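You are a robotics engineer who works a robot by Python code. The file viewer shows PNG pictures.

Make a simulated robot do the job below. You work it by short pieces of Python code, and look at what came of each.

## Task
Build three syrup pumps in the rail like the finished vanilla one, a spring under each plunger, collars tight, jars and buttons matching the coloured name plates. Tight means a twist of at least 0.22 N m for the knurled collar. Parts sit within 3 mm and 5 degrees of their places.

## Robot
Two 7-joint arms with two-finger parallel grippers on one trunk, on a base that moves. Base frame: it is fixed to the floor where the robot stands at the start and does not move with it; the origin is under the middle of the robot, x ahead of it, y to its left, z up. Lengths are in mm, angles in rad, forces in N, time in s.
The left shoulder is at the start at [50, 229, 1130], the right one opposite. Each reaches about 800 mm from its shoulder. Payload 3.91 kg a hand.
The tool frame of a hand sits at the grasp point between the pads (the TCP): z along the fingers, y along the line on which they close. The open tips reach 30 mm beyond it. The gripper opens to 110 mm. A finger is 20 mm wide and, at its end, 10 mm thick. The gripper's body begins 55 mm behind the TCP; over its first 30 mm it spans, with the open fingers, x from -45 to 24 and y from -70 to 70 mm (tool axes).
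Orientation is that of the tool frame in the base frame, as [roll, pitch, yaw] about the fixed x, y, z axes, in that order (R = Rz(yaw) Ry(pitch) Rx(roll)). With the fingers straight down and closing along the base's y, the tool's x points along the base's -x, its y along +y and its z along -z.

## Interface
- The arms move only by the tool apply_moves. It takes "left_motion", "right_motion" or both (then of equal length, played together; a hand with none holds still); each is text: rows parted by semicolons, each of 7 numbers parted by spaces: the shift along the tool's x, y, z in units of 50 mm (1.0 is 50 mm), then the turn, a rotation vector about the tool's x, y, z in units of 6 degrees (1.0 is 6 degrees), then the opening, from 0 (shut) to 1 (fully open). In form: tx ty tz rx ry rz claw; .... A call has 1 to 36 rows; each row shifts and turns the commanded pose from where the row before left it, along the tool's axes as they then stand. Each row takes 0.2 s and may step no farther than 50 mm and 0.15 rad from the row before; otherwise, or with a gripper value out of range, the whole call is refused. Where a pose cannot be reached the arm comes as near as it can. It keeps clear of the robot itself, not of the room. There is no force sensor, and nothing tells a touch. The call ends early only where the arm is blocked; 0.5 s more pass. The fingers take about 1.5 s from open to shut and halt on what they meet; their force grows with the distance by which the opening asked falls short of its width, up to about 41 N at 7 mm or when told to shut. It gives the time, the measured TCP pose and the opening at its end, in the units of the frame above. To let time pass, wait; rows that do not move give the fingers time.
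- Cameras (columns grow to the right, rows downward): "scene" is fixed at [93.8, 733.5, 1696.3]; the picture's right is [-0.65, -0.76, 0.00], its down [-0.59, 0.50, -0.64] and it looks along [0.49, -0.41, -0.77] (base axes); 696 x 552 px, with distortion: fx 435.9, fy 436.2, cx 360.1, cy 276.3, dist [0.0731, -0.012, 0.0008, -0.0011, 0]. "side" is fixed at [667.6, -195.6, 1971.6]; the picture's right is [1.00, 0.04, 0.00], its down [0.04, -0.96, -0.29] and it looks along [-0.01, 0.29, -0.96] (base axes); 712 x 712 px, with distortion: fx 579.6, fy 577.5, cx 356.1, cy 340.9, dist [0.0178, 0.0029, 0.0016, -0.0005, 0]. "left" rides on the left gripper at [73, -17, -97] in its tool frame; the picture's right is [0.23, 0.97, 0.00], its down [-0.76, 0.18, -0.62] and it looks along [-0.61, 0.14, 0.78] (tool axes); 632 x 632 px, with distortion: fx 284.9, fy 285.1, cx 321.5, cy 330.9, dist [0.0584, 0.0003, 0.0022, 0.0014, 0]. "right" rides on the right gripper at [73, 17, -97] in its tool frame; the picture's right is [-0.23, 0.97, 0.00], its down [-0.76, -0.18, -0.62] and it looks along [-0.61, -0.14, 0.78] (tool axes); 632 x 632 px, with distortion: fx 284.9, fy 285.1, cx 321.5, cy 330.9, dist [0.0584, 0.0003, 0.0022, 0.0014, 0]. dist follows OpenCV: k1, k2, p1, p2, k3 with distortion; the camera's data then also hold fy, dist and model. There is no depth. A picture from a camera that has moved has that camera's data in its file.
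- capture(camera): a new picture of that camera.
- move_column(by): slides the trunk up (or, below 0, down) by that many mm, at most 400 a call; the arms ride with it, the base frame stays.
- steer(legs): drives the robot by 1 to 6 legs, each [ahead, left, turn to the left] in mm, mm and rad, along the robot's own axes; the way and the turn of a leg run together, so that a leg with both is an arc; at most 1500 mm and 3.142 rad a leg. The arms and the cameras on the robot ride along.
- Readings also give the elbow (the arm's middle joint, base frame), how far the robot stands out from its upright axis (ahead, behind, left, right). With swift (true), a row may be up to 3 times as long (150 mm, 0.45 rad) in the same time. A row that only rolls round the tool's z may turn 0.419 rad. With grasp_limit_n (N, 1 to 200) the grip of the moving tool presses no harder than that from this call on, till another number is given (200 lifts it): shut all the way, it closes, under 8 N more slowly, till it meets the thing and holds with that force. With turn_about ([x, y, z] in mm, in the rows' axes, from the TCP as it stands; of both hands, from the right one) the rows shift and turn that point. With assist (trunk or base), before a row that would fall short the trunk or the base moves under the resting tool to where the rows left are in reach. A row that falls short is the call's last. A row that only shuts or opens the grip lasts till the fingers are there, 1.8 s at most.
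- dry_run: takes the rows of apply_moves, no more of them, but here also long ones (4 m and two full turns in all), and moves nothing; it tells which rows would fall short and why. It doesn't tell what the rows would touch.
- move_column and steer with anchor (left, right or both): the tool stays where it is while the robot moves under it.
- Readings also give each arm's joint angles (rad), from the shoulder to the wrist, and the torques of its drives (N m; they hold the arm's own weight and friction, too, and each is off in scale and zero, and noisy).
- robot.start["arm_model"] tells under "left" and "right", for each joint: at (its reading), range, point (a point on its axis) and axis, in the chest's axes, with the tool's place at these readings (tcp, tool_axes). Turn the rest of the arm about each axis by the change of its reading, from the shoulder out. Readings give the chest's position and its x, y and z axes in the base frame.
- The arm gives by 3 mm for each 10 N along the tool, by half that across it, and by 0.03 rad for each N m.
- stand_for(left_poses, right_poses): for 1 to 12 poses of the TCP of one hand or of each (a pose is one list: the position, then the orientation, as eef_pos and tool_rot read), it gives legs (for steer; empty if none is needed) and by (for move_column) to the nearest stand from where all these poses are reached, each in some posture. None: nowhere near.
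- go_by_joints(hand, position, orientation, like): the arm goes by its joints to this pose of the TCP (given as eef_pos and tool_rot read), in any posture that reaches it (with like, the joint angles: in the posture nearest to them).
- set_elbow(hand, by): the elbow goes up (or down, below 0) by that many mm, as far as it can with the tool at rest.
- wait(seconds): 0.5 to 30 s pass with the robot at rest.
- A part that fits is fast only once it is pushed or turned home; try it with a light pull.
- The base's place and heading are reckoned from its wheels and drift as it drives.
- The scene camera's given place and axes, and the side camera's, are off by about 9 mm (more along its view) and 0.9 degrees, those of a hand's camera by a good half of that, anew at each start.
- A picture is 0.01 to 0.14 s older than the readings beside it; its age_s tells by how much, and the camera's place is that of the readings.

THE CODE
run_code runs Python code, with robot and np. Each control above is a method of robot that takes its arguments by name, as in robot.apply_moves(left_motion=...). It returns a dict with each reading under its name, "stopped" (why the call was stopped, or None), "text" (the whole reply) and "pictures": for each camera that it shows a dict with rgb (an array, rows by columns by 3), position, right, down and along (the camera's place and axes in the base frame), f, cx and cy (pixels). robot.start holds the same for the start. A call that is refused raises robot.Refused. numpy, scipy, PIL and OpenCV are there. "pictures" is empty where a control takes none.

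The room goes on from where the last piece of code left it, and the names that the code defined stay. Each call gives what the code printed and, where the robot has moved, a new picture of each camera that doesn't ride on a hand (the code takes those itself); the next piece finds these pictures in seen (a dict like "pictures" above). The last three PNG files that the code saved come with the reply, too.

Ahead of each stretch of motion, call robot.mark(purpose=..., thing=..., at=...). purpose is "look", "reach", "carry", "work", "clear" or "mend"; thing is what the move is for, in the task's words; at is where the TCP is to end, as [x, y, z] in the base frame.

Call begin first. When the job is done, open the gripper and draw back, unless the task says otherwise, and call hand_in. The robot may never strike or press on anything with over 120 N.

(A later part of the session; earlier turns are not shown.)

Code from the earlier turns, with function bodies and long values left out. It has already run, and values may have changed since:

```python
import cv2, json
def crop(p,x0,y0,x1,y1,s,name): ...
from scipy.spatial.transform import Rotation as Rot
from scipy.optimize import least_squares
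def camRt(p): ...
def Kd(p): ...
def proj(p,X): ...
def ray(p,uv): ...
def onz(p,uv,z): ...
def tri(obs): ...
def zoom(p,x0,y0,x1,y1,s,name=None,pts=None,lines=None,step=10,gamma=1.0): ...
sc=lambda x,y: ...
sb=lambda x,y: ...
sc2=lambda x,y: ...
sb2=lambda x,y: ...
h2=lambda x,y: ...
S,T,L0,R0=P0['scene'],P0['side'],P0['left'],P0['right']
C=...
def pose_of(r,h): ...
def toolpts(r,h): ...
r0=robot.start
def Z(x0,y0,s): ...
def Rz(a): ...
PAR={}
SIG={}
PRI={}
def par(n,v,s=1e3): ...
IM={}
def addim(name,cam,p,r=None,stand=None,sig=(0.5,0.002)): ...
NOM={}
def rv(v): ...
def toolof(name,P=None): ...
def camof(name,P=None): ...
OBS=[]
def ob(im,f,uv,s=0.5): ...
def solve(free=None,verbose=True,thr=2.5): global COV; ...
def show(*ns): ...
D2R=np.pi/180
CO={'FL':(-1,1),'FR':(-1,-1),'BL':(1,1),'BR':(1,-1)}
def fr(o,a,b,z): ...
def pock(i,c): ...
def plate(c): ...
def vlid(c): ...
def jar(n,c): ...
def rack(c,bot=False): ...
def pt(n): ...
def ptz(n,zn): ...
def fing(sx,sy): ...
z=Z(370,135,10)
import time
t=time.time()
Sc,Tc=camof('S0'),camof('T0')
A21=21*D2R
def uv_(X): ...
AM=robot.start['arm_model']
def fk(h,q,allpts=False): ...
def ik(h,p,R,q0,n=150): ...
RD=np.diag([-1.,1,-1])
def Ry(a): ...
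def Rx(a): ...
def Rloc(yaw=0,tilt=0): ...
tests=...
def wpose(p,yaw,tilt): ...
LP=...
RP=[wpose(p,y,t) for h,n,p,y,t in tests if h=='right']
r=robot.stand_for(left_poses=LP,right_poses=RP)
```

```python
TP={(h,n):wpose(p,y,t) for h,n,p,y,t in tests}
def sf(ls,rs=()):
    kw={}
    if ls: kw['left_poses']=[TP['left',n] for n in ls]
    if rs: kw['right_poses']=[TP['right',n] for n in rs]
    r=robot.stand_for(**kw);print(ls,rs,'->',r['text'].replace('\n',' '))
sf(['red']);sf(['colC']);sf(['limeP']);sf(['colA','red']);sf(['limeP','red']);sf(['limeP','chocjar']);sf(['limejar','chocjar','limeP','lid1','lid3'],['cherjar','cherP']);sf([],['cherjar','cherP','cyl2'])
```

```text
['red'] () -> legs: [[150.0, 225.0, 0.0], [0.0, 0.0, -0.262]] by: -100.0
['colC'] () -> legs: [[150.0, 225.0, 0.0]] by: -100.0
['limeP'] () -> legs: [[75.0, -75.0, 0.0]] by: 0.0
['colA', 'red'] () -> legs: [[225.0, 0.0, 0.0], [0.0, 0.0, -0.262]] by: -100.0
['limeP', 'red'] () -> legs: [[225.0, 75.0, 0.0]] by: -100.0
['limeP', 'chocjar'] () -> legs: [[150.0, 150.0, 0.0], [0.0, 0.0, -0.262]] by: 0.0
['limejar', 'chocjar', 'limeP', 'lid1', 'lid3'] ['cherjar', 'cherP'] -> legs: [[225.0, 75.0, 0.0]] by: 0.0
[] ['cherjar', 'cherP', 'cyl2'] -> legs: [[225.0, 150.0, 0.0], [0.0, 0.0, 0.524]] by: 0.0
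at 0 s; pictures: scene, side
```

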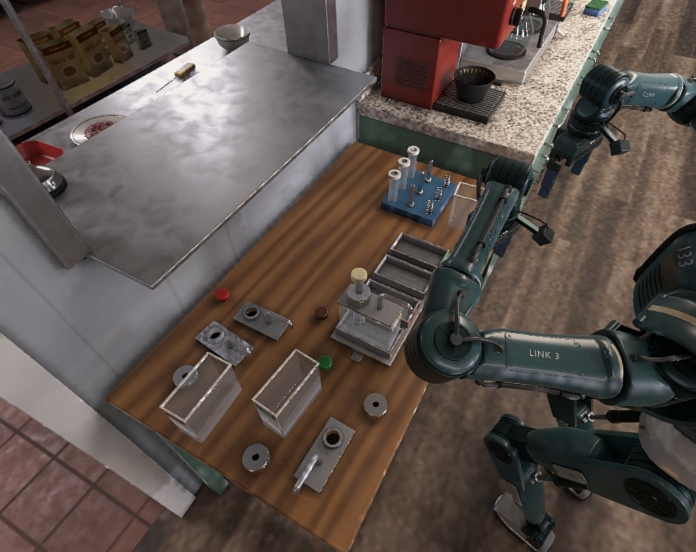

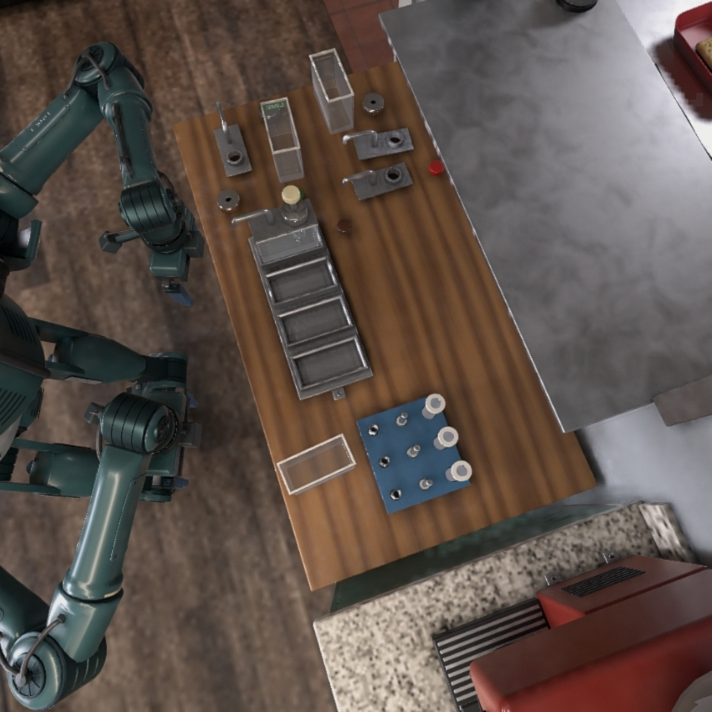

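```python
robot.mark(purpose="reach",thing="jars on the table (step up to the rail)",at=[500,440,1109])
r=robot.move_column(by=50);print(r['stopped'],r['chest position'],r['left_eef_pos'])
r=robot.steer(legs=[[247,80,0.3645]]);print(r['text'])
def cap(name,cam,**kw):
    r=robot.capture(camera=cam);p=r['pictures'][cam];addim(name,cam,p,r,**kw);IM[name]['r']={k:v for k,v in r.items() if k!='pictures'};return p
L1=cap('L1','left');R1=cap('R1','right')
for n in('L1','R1'):
    d=IM[n];R,t=camRt(d['p']);print(d['tR'].T@(t-d['tp']),np.round(R@d['tR']*100,1).tolist())
zoom(L1,0,0,632,460,2,'a.png',step=20);zoom(R1,0,0,632,460,2,'b.png',step=20)
```

```text
None [-0.4, -0.2, 1177.9] [369.0, 197.2, 1108.9]
time: 3.4
left_eef_pos: [497.8, 434.5, 1110.3]
left_tool_rot: [-3.141, 0.0, -2.781]
left_opening: 109.9
left_joint angles: [1.829, 0.916, -1.445, 2.086, 1.876, -1.777, 1.211]
left_joint torques: [11.13, -1.63, 5.46, -2.74, -0.22, 0.2, -0.03]
left_elbow: [289.1, 641.3, 1233.2]
right_eef_pos: [638.2, 163.6, 1136.7]
right_tool_rot: [-3.142, -0.001, -2.783]
right_opening: 109.9
right_joint angles: [1.761, 0.564, -1.314, 1.836, -1.311, 1.869, -1.81]
right_joint torques: [11.95, 0.74, 6.87, -1.99, 0.02, 0.01, -0.03]
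right_elbow: [648.9, -123.2, 1232.5]
trunk travel left (down, up): [-398.0, 105.0]
robot x, y, heading: [223.6, 123.6, 0.36]
stands out: [448.0, 295.0, 525.0, 442.0]
chest position: [222.6, 121.0, 1178.0]
chest axes: [[0.9359, 0.3522, -0.0003], [-0.3522, 0.9359, -0.0002], [0.0003, 0.0003, 1.0]]
Traceback (most recent call last):
  File "code12", line 7, in <module>
    L1=cap('L1','left');R1=cap('R1','right')
  File "code12", line 6, in cap
    r=robot.capture(camera=cam);p=r['pictures'][cam];addim(name,cam,p,r,**kw);IM[name]['r']={k:v for k,v in r.items() if k!='pictures'};return p
                                                     ~~~~~^^^^^^^^^^^^^^^^^^^
  File "code8", line 13, in addim
    tp,tR=pose_of(r,cam); d['tp']=tp; d['tR']=tR; d['open']=r[cam+'_opening']
          ~~~~~~~^^^^^^^
  File "code4", line 3, in pose_of
    return np.array(r[h+'_eef_pos'],float),Rot.from_euler('xyz',r[h+'_tool_rot']).as_matrix()
                    ~^^^^^^^^^^^^^^
KeyError: 'left_eef_pos'
at 3 s; pictures: scene, side
```

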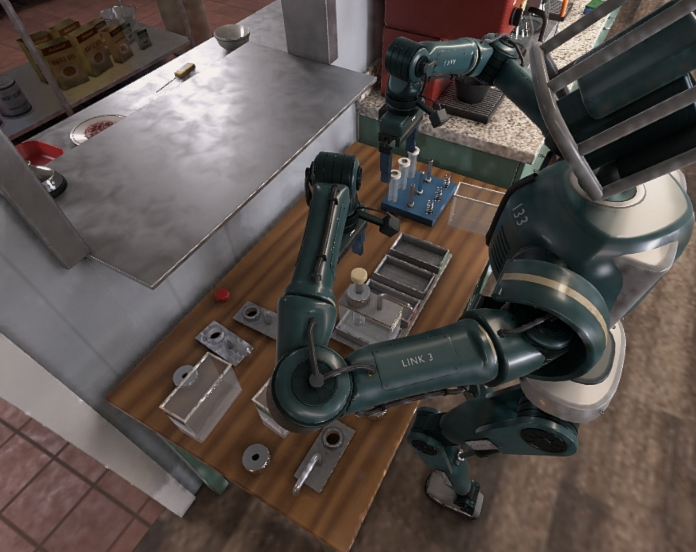

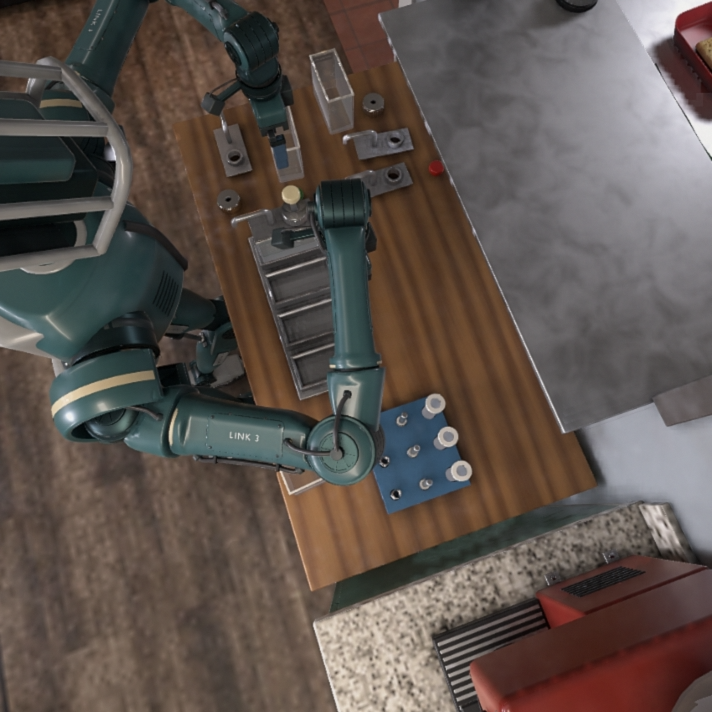

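```python
LAST=r
c=robot.capture(camera='left');print(c.keys(),c['text'])
def cap(name,cam,**kw):
    p=robot.capture(camera=cam)['pictures'][cam];addim(name,cam,p,LAST,**kw);IM[name]['r']={k:v for k,v in LAST.items() if k!='pictures'}
    if cam in('left','right'):
        d=IM[name];R,t=camRt(p);Rc,tc=NOM[cam]
        print(name,'cam in tool',d['tR'].T@(t-d['tp']),'rot mrad',1000*Rot.from_matrix((R@d['tR']).T@Rc).as_rotvec())
    return p
L1=cap('L1','left');R1=cap('R1','right')
zoom(L1,0,0,632,460,2,'a.png',step=20);zoom(R1,0,0,632,460,2,'b.png',step=20)
```

```text
dict_keys(['stopped', 'text', 'taken', 'pictures']) taken
L1 cam in tool [ 72.7 -17.  -95.8] rot mrad [ 2.5 -1.4 -2.6]
R1 cam in tool [ 72.9  18.9 -98.6] rot mrad [ 3.2  0.8 -2.7]
at 3 s; pictures: a.png, b.png
```

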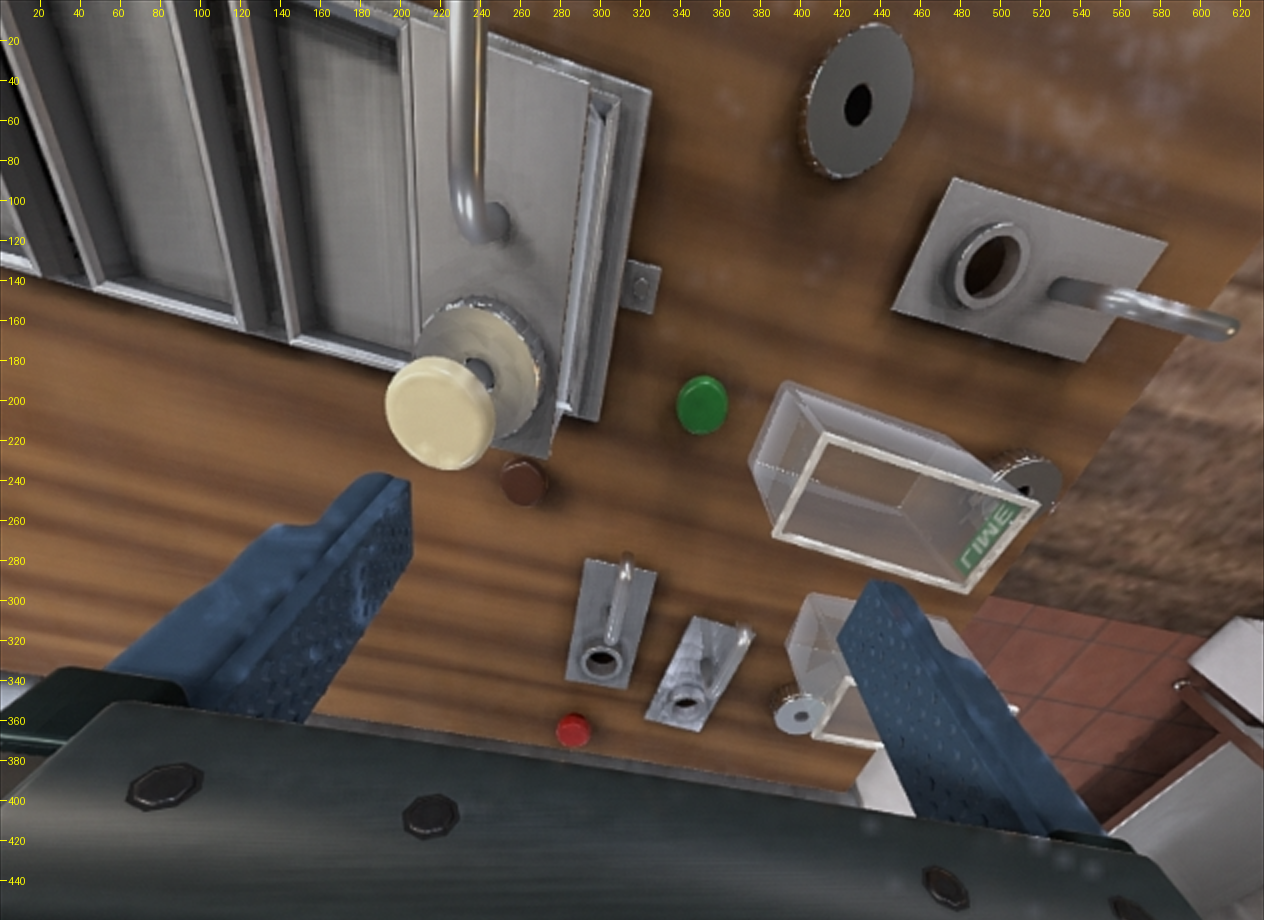

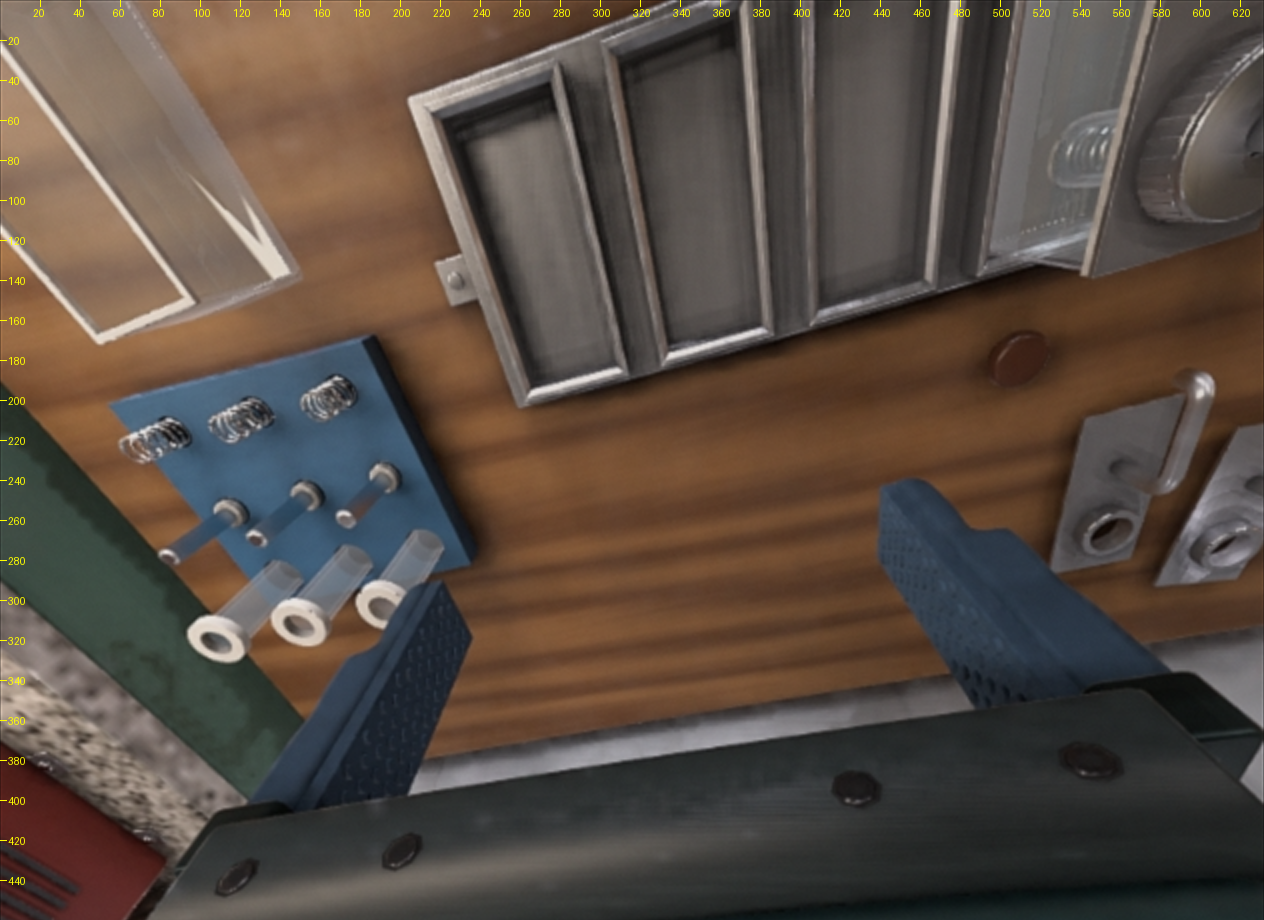

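```python
for i in range(3):
    p=robot.capture(camera='left')['pictures']['left'];print(p['position'].round(2).tolist(),np.round(p['right'],4).tolist(),np.round(p['along'],4).tolist(),p['age_s'])
d=robot.dry_run(left_motion='0 0 0 0 0 0 1');print(d.keys());print(d['text'])
def loop(fs,im='L1'): 
    X=np.array([f(PAR,im) for f in fs]);return np.vstack([X,X[:1]])
CS=['FL','BL','BR','FR']
def seg(X,n=8):
    X=np.array(X,float);return np.vstack([np.linspace(X[i],X[i+1],n) for i in range(len(X)-1)])
def circ(c,r,n=40,R=np.eye(3)):
    a=np.linspace(0,2*np.pi,n+1);return np.array(c,float)+(r*np.c_[np.cos(a),np.sin(a),0*a])@R.T
def pl(cam,Xs):
    out=[];R,t=camRt(cam)
    for X in Xs:
        c=(np.array(X)-t)@R.T;ok=(c[:,2]>10)&(np.hypot(c[:,0],c[:,1])<1.6*c[:,2])
        if ok.sum()>1: out.append(proj(cam,np.array(X)[ok]))
    return out
def base_model():
    M=[seg(loop([pock(i,c) for c in CS])) for i in range(4)]+[seg(loop([plate(c) for c in CS])),seg(loop([vlid(c) for c in CS])),seg(loop([rack(c) for c in CS]))]
    M+=[seg(loop([jar(n,c) for c in CS])) for n in('jcher','jlime','jchoc')]
    return M
zoom(L1,0,0,632,400,2,'a.png',step=20,lines=pl(camof('L1'),base_model()));zoom(R1,0,0,632,400,2,'b.png',step=20,lines=pl(camof('R1'),base_model()))
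```

```text
[435.8, 393.0, 1206.1] [-0.5566, 0.8308, -0.0018] [0.5194, 0.3463, -0.7813] 0.076
[435.8, 393.0, 1206.1] [-0.5566, 0.8308, -0.0018] [0.5194, 0.3463, -0.7813] 0.076
[435.8, 393.0, 1206.1] [-0.5566, 0.8308, -0.0018] [0.5194, 0.3463, -0.7813] 0.076
dict_keys(['stopped', 'text', 'every row is in reach', 'pictures'])
every row is in reach
at 3 s; pictures: scene, side, a.png, b.png
```

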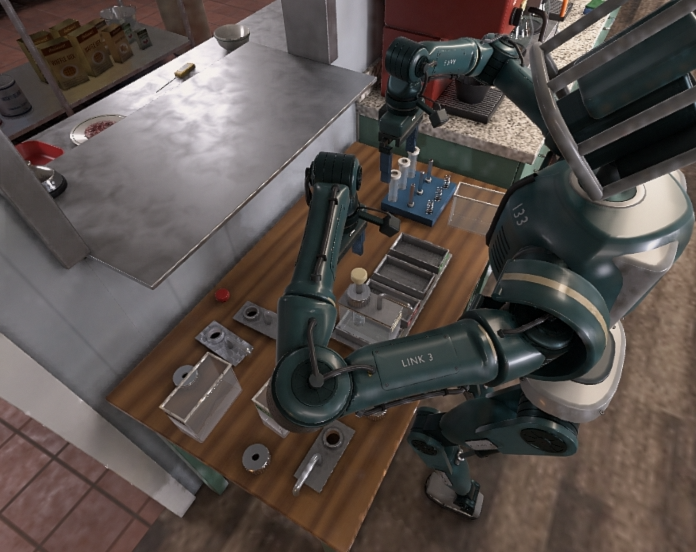

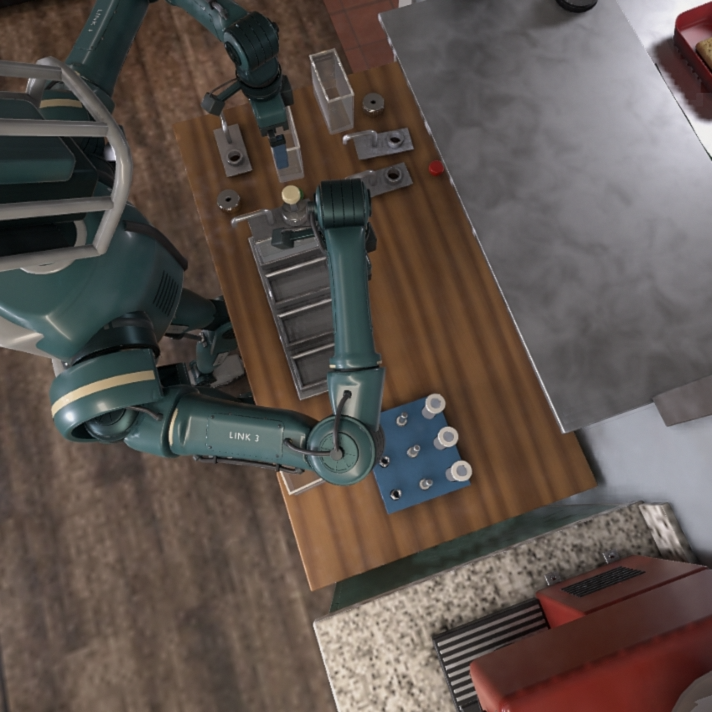

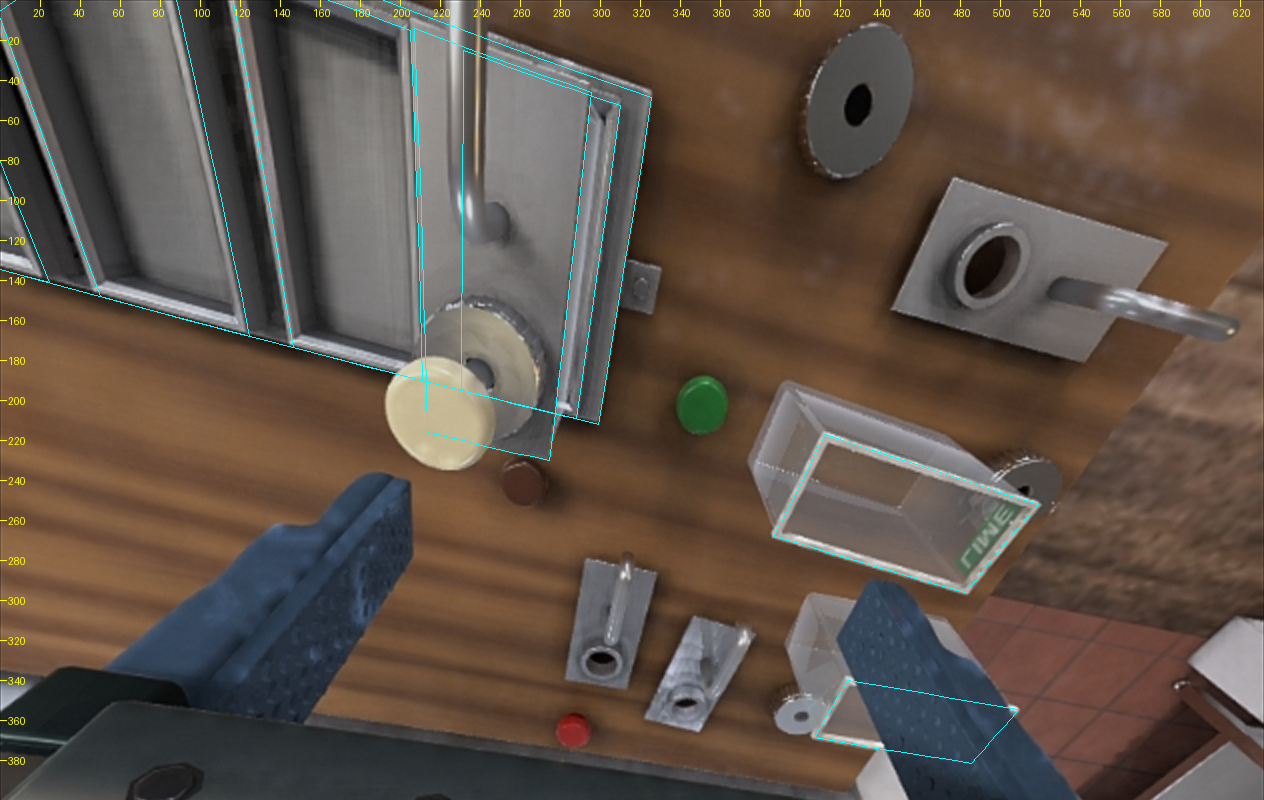

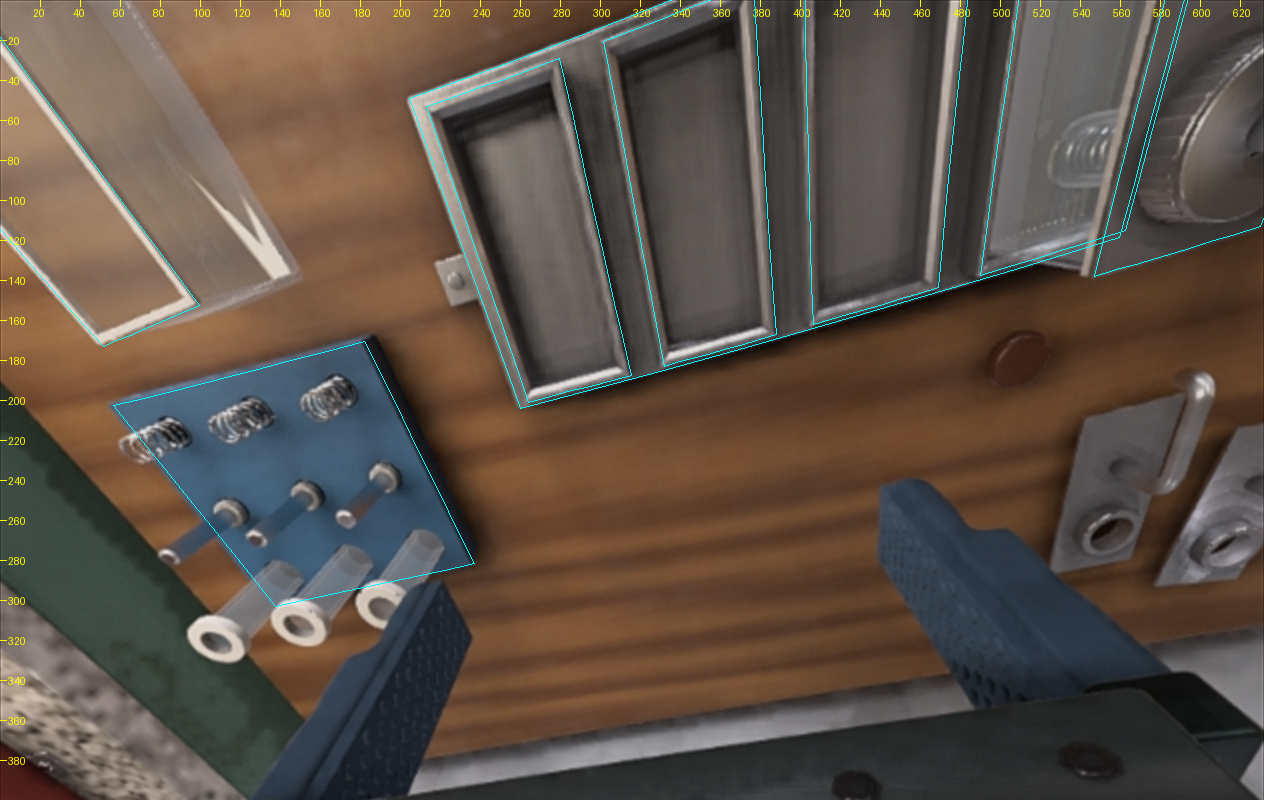

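```python
zoom(L1,100,0,370,260,4.5,'a.png',gamma=.8);zoom(L1,370,0,632,310,4,'b.png',gamma=.8);zoom(L1,270,265,450,385,7,'c.png',gamma=.8)
```

```text
at 3 s; pictures: a.png, b.png, c.png
```

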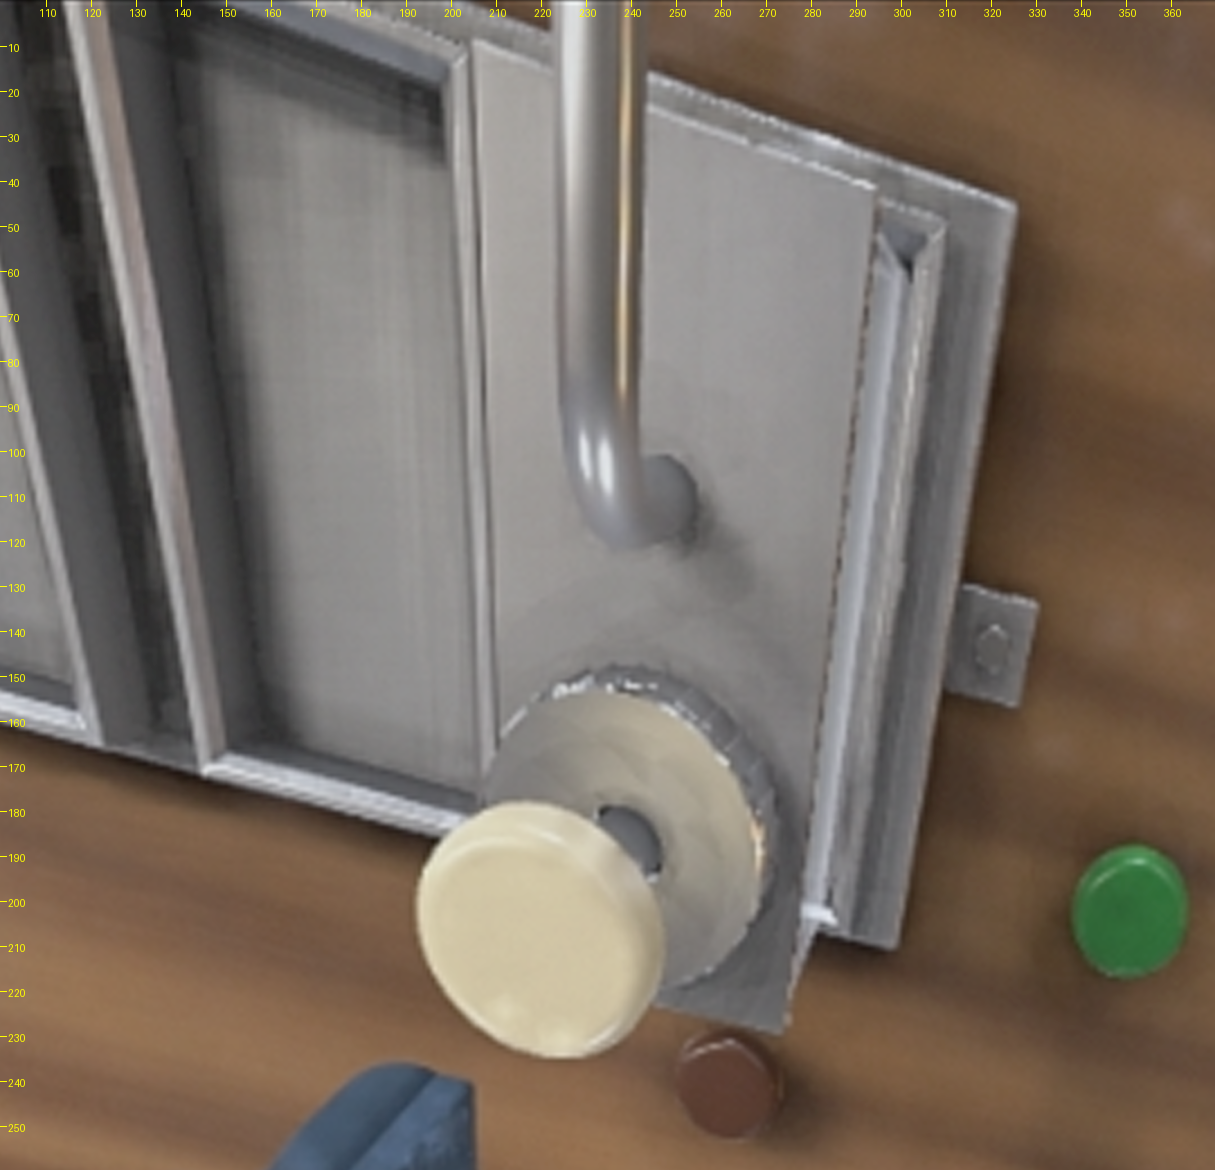

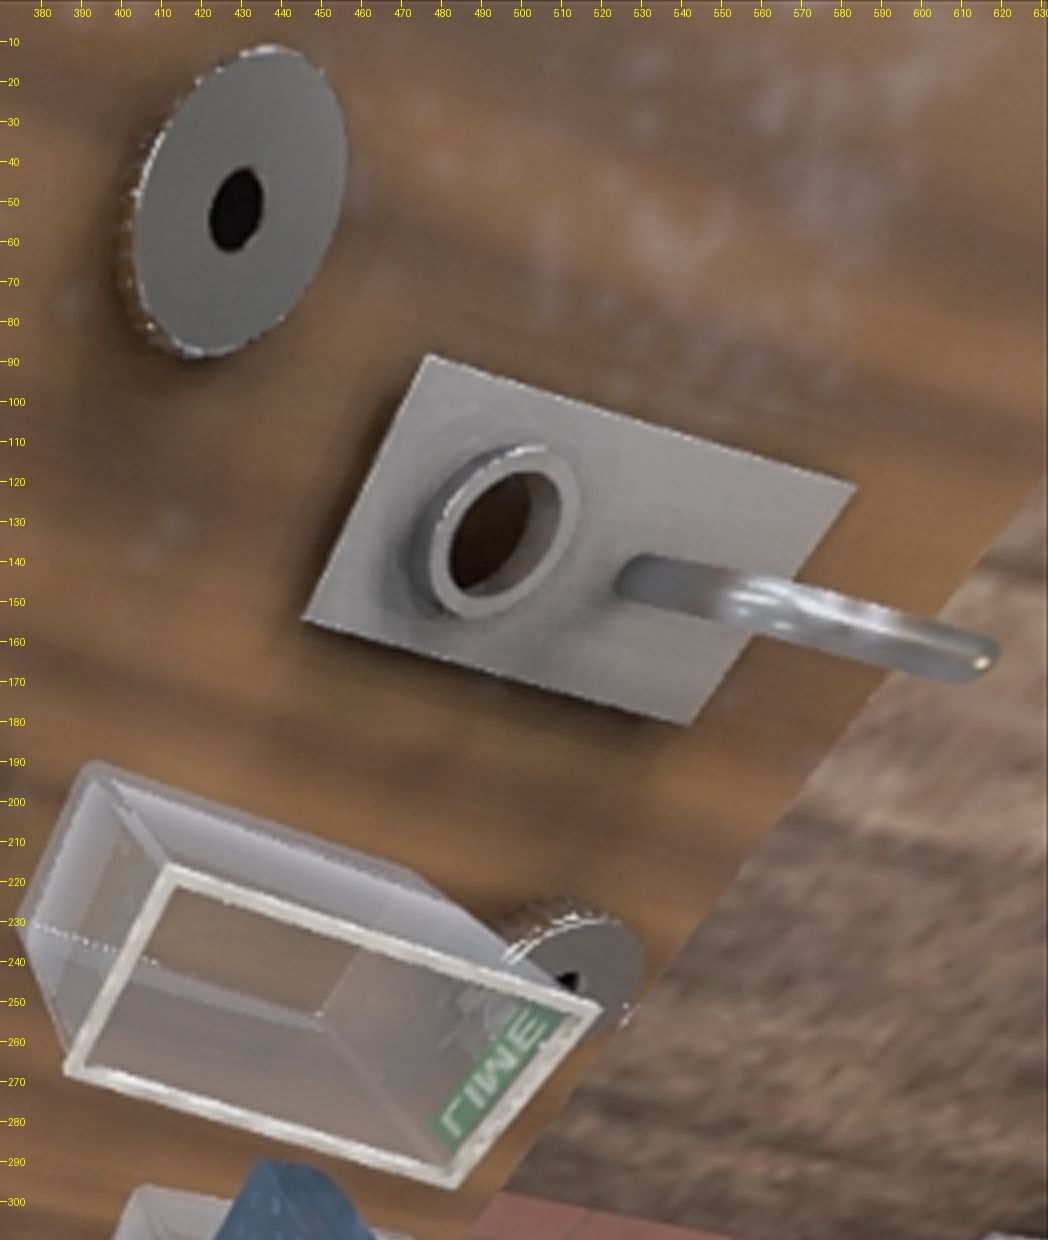

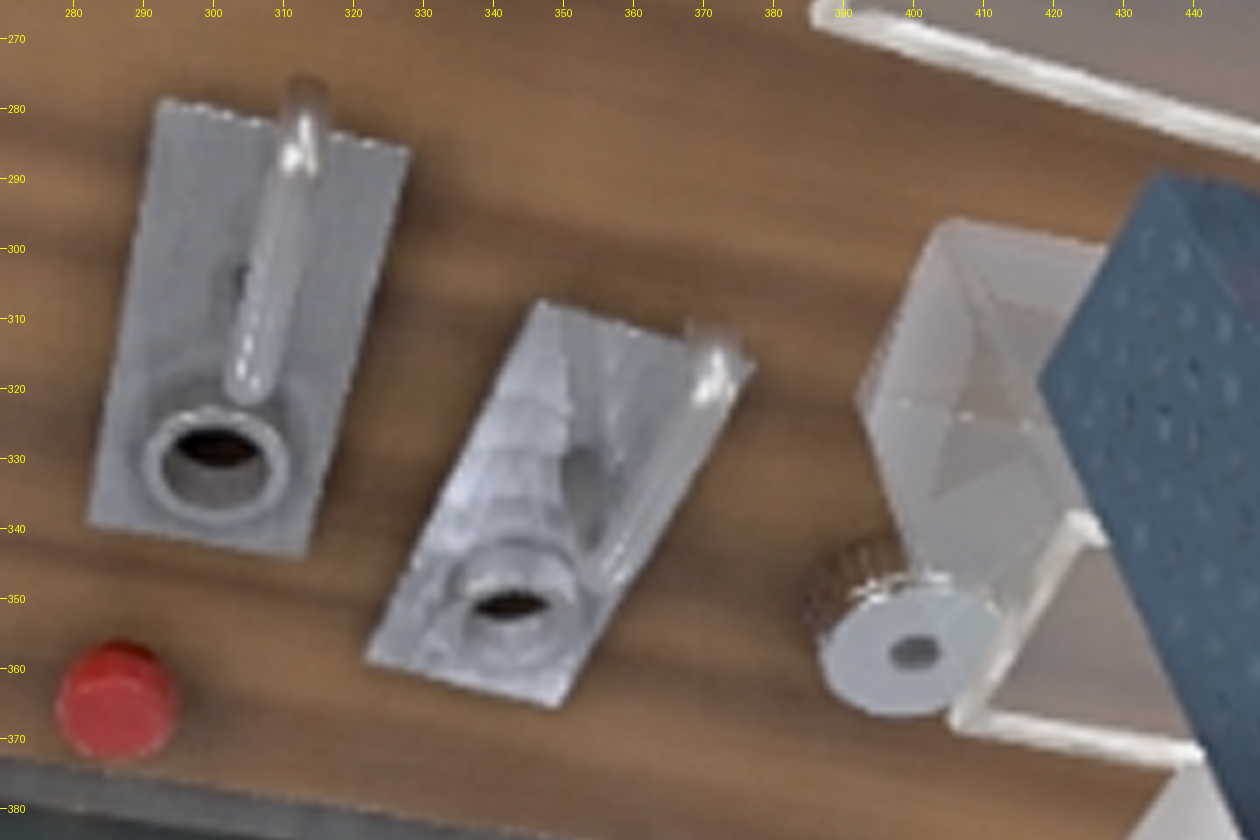

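```python
zoom(R1,30,125,250,340,5.5,'a.png',gamma=.8);zoom(R1,190,0,490,215,4.2,'b.png',gamma=.8);zoom(R1,460,0,632,300,4.2,'c.png',gamma=.8)
```

```text
at 3 s; pictures: a.png, b.png, c.png
```

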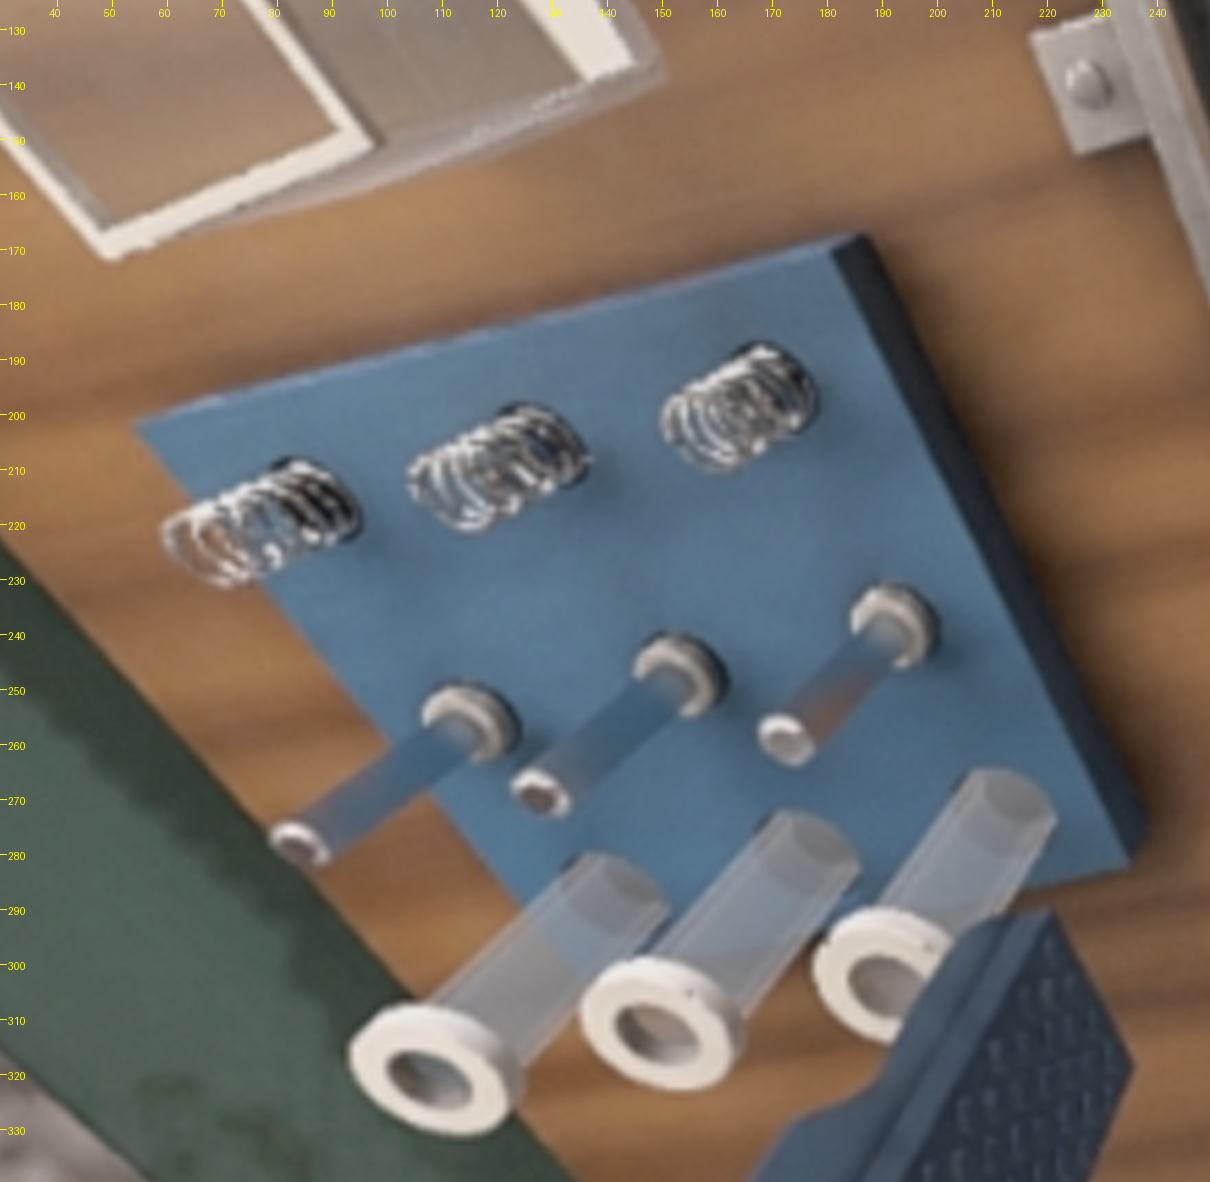

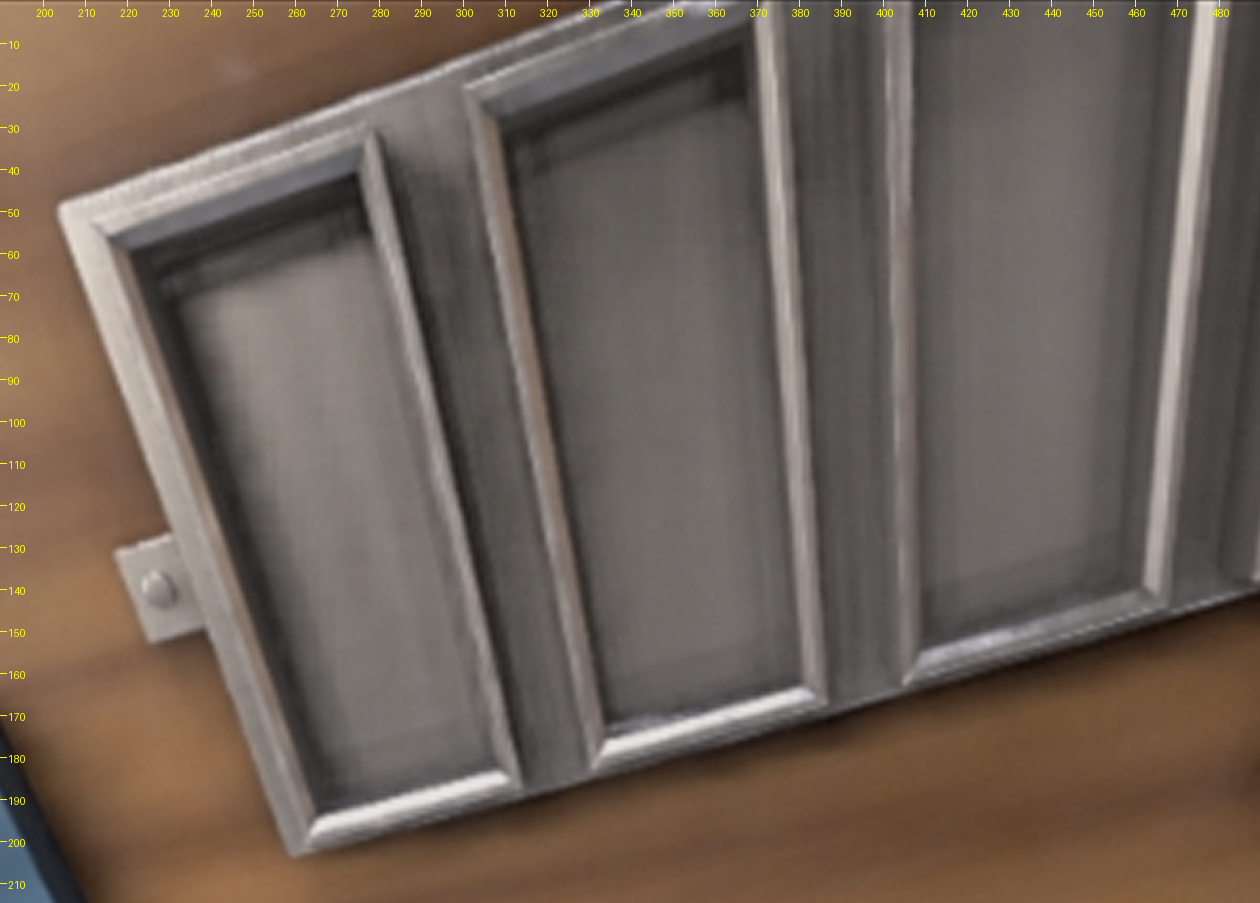

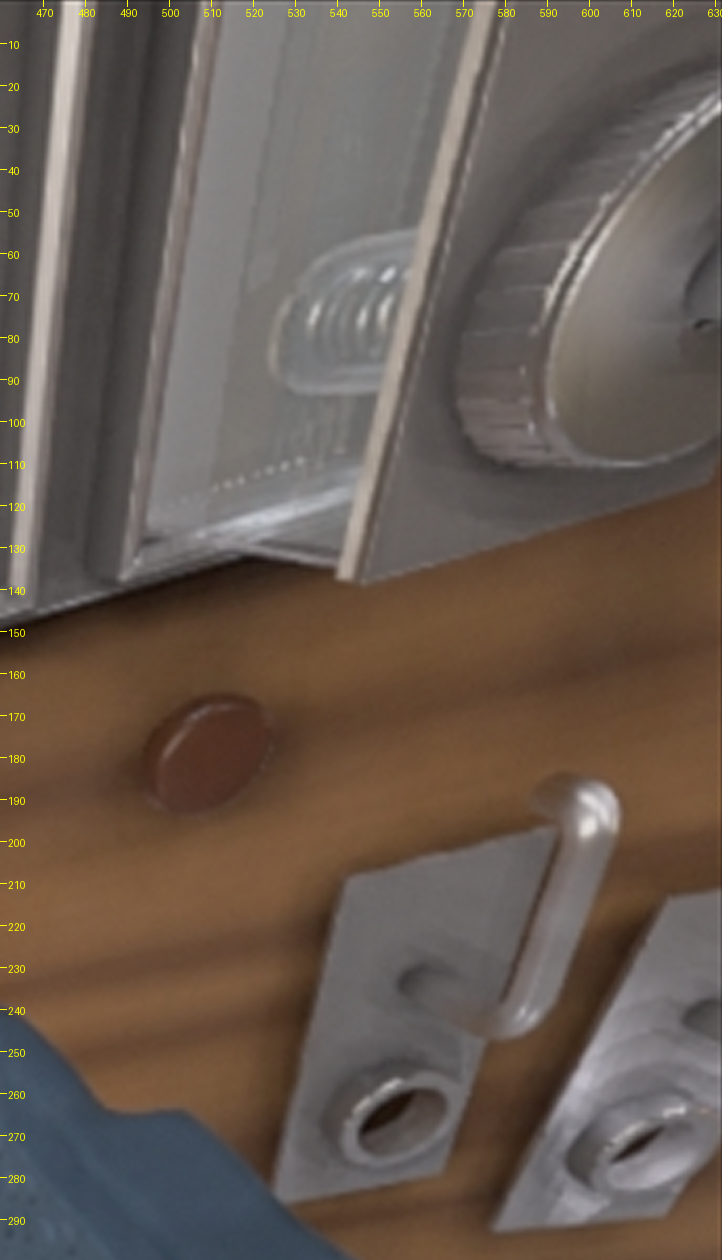

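```python
for h,sg in(('left',1),('right',-1)):
    rt=np.array([0.2283*sg,0.9736,0]);al=np.array([-0.6068,0.1423*sg,0.7820]);al/=np.linalg.norm(al);rt-=al*(rt@al);rt/=np.linalg.norm(rt)
    NOM[h]=(np.array([rt,np.cross(al,rt),al]),np.array([73,-17*sg,-97.]))
def fuse(name):
    d=IM[name];h=d['cam'];r=d.get('r',r0);tp,tR=pose_of(r,h);R,t=camRt(d['p']);Rc,tc=NOM[h]
    tR2=R.T@Rc;dv=Rot.from_matrix(tR2@tR.T).as_rotvec();tR=rv(0.7*dv)@tR
    dp=t-tR@tc-tp;d['tp']=tp+0.15*dp;d['tR']=tR;return dp,dv*1000
for n in('L0','R0','L1','R1'): print(n,*fuse(n))
def cap(name,cam,**kw):
    p=robot.capture(camera=cam)['pictures'][cam];addim(name,cam,p,LAST,**kw);IM[name]['r']={k:v for k,v in LAST.items() if k!='pictures'}
    if cam in('left','right'): print(name,'cam-vs-tcp',*fuse(name))
    return p
par('s_0',np.zeros(6),[6,6,1,.001,.001,.01])
for n in('L0','R0','S0','T0'): IM[n]['stand']='s_0'
par('lidd',[65.5,30,790]);par('neckd',[28,800])
par('lid1',[352,608,-72]);par('lid2',[704,538,21]);par('lid3',[706,636,14])
def lid(n,c): return lambda P,im: fr(P[n],CO[c][0]*P['lidd'][0],CO[c][1]*P['lidd'][1],P['lidd'][2])
def neck(n): return lambda P,im: fr(P[n],P['neckd'][0],0,P['neckd'][1])
z=Z(100,0,4.5)
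for f,x,y in[(vlid('FR'),473,39),(vlid('FL'),876,187),(vlid('BL'),783,1034),(plate('FL'),1018,204),(plate('BL'),897,949),(pock(0,'FL'),946,218),(pock(1,'BR'),200,774),(pock(2,'BL'),104,746),(pt('vbtn'),532,946),(ptz('green','zbtn'),1131,920),(ptz('brown','zbtn'),725,1091)]: ob('L1',f,z(x,y))
z=Z(370,0,4)
for f,x,y in[(ptz('colA','zcol'),236,209),(lid('lid1','BR'),427,353),(lid('lid1','FR'),858,487),(lid('lid1','FL'),690,725),(lid('lid1','BL'),302,617),(neck('lid1'),504,533),(jar('jlime','BR'),167,864),(jar('jlime','FR'),604,1007),(jar('jlime','FL'),455,1191),(jar('jlime','BL'),62,1074)]: ob('L1',f,z(x,y))
z=Z(270,265,7)
for f,x,y in[(lid('lid2','FR'),160,99),(lid('lid2','FL'),412,150),(lid('lid2','BL'),305,557),(lid('lid2','BR'),87,523),(neck('lid2'),217,468),(lid('lid3','FR'),540,300),(lid('lid3','FL'),758,366),(lid('lid3','BL'),559,710),(lid('lid3','BR'),362,660),(ptz('red','zbtn'),116,717),(ptz('colC','zcol'),914,652),(jar('jchoc','BL'),948,727),(jar('jchoc','BR'),1075,512)]: ob('L1',f,z(x,y))
z=Z(30,125,5.5)
for f,x,y in[(jar('jcher','BL'),376,147),(jar('jcher','BR'),104,261),(rack('FR'),131,425),(rack('FL'),830,254),(rack('BL'),1130,865),(ptz('cyl2','zcyl'),429,1079),(ptz('cyl1','zcyl'),658,1033),(ptz('pl0','zpl'),785,743),(ptz('pl1','zpl'),538,797),(ptz('pl2','zpl'),297,849)]: ob('R1',f,z(x,y))
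z=Z(190,0,4.2)
for f,x,y in[(plate('FR'),57,206),(plate('BR'),292,856),(pock(3,'FR'),92,225),(pock(3,'FL'),376,124),(pock(3,'BL'),525,788),(pock(3,'BR'),301,847),(pock(2,'FR'),462,87),(pock(2,'BR'),589,770),(pock(2,'BL'),829,702),(pock(1,'BR'),902,683),(pock(1,'BL'),1169,604)]: ob('R1',f,z(x,y))
z=Z(460,0,4.2)
for f,x,y in[(vlid('BR'),363,583),(pock(0,'BR'),117,582),(ptz('brown','zbtn'),217,759),(lid('lid2','FR'),346,878),(lid('lid2','BL'),445,1171),(lid('lid2','BR'),271,1204),(neck('lid2'),402,1120),(lid('lid3','FR'),668,898),(lid('lid3','BR'),491,1231),(lid('lid3','BL'),667,1215)]: ob('R1',f,z(x,y))
for i,(a,b) in enumerate([(sc(809,829),sb(218,508)),(sc(484,329),sb(854,578)),(sc(338,417),sb(861,434))]): ob('S0',neck(f'lid{i+1}'),a,.7);ob('T0',neck(f'lid{i+1}'),b,.7)
for n,cs in(('lid1',[('BL',805,748),('BR',902,802),('FR',758,1050),('FL',655,983)]),('lid2',[('BR',468,283),('BL',411,350),('FL',589,440)]),('lid3',[('BR',337,363),('BL',260,431),('FL',420,545)])):
    for c,x,y in cs: ob('S0',lid(n,c),sc(x,y),.7)
for n,cs in(('lid1',[('BL',289,560),('BR',187,587),('FR',135,399),('FL',232,376)]),('lid2',[('BR',932,611),('BL',896,530),('FR',718,682)]),('lid3',[('BR',936,476),('BL',911,391),('FR',716,519)])):
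    for c,x,y in cs: ob('T0',lid(n,c),sb(x,y),.7)
OBS[:]=[o for k,o in enumerate(OBS) if k not in(0,8)]
t=time.time();solve();print(time.time()-t)
show(*[n for n in PAR])
```

```text
L0 [-0.2  1.   1.3] [ 1.6 -0.3 -3.3]
R0 [1.2 1.8 1.3] [ 1.9 -1.8 -0.3]
L1 [ 0.5  0.1 -1.1] [-0.3 -1.8 -0.6]
R1 [-0.5  1.9  1.7] [-0.9 -1.4  2.4]
rms 0.4 n 230
  out 0 T0 [326.2 256.2] [ 0.7 -1.2]
  out 35 S0 [389.6 352.1] [-0.1  1.3]
  out 188 R1 [261.3 201.3] [ 1.3 -0.5]
4.683873176574707
c_scene [-2.4786, -1.3798, -3.9143, 0.0083, 0.0074, 0.0019] +- [2.66, 2.67, 2.92, 0.0, 0.0, 0.0]
c_side [0.1899, -4.5451, -2.6404, -0.0041, -0.0031, -0.0061] +- [3.24, 2.46, 3.11, 0.0, 0.0, 0.0]
c_left [-4.5381, 0.3026, 2.6041, -0.004, -0.0035, -0.0005] +- [0.74, 0.41, 1.35, 0.0, 0.0, 0.0]
c_right [-0.364, -2.2728, -3.4408, 0.0084, -0.0014, -0.0008] +- [0.79, 0.39, 1.39, 0.0, 0.0, 0.0]
zt [778.89] +- [2.41]
rail [551.9, 225.49, 20.97] +- [0.93, 0.58, 0.11]
pock [96.02, 71.68, 36.78, 815.63] +- [0.28, 0.24, 0.15, 2.11]
plate [-79.81, 79.58, 194.57, 788.77] +- [0.33, 0.53, 0.6, 2.26]
jar [65.59, 30.44, 118.57] +- [0.28, 0.2, 1.19]
fing [9.59, 0.35, 29.98] +- [0.14, 0.55, 0.68]
vlid [65.84, 29.87, 913.55] +- [0.26, 0.2, 1.89]
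rack [777.97, -85.17, 20.83] +- [1.68, 1.25, 0.18]
rackd [84.71, 94.78, 804.0] +- [0.44, 0.45, 2.28]
n_L0 [-0.069, 0.0622, 0.4081, 0.0006, 0.0005, -0.0001] +- [0.47, 0.47, 0.45, 0.0, 0.0, 0.0]
n_R0 [0.0747, -0.0414, -0.3051, -0.0014, -0.0005, -0.0001] +- [0.47, 0.47, 0.46, 0.0, 0.0, 0.0]
jcher [594.56, -120.8, 26.42] +- [1.26, 1.23, 0.26]
jlime [476.87, 596.7, -73.72] +- [0.94, 1.25, 0.23]
jchoc [581.72, 730.9, -69.06] +- [1.31, 1.71, 0.46]
zcol [801.79] +- [2.29]
colA [357.22, 466.51] +- [0.93, 1.02]
colC [677.88, 740.33] +- [1.63, 2.03]
colB [430.16, 714.51] +- [1.56, 1.85]
vbtn [526.74, 369.79, 1002.15] +- [0.99, 0.66, 2.05]
zcyl [900.62] +- [2.02]
zpl [882.9] +- [2.09]
cyl0 [810.51, -2.15] +- [1.67, 1.14]
pl0 [754.39, -23.99] +- [1.57, 1.13]
cyl1 [833.29, -63.1] +- [1.76, 1.22]
pl1 [777.57, -85.06] +- [1.69, 1.31]
cyl2 [856.76, -124.16] +- [1.87, 1.39]
pl2 [800.9, -145.96] +- [1.8, 1.51]
zbtn [799.33] +- [2.33]
zneck [801.69] +- [2.59]
red [828.05, 570.21] +- [1.96, 1.59]
brown [621.69, 412.34] +- [1.15, 0.97]
neck1 [361.98, 578.09] +- [1.46, 1.66]
neck2 [729.92, 545.2] +- [1.91, 1.76]
neck3 [731.92, 642.08] +- [1.97, 1.94]
green [507.76, 488.25] +- [1.06, 1.12]
n_L1 [0.1066, 0.0283, -0.5759, -0.0003, -0.0007, 0.0009] +- [0.46, 0.46, 0.42, 0.0, 0.0, 0.0]
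n_R1 [-0.1034, -0.0259, 0.4986, 0.001, 0.0008, -0.0003] +- [0.46, 0.46, 0.42, 0.0, 0.0, 0.0]
s_0 [-0.4669, -0.3385, 0.3096, 0.0003, -0.0001, -0.0009] +- [1.32, 1.64, 0.68, 0.0, 0.0, 0.0]
lidd [66.15, 29.99, 789.54] +- [0.29, 0.18, 2.26]
neckd [28.01, 803.12] +- [0.44, 2.29]
lid1 [351.49, 604.35, -70.37] +- [1.04, 1.34, 0.19]
lid2 [703.11, 534.09, 21.87] +- [1.34, 1.19, 0.25]
lid3 [705.06, 634.76, 14.85] +- [1.42, 1.49, 0.26]
at 3 s; pictures: none, as the robot has not moved
```

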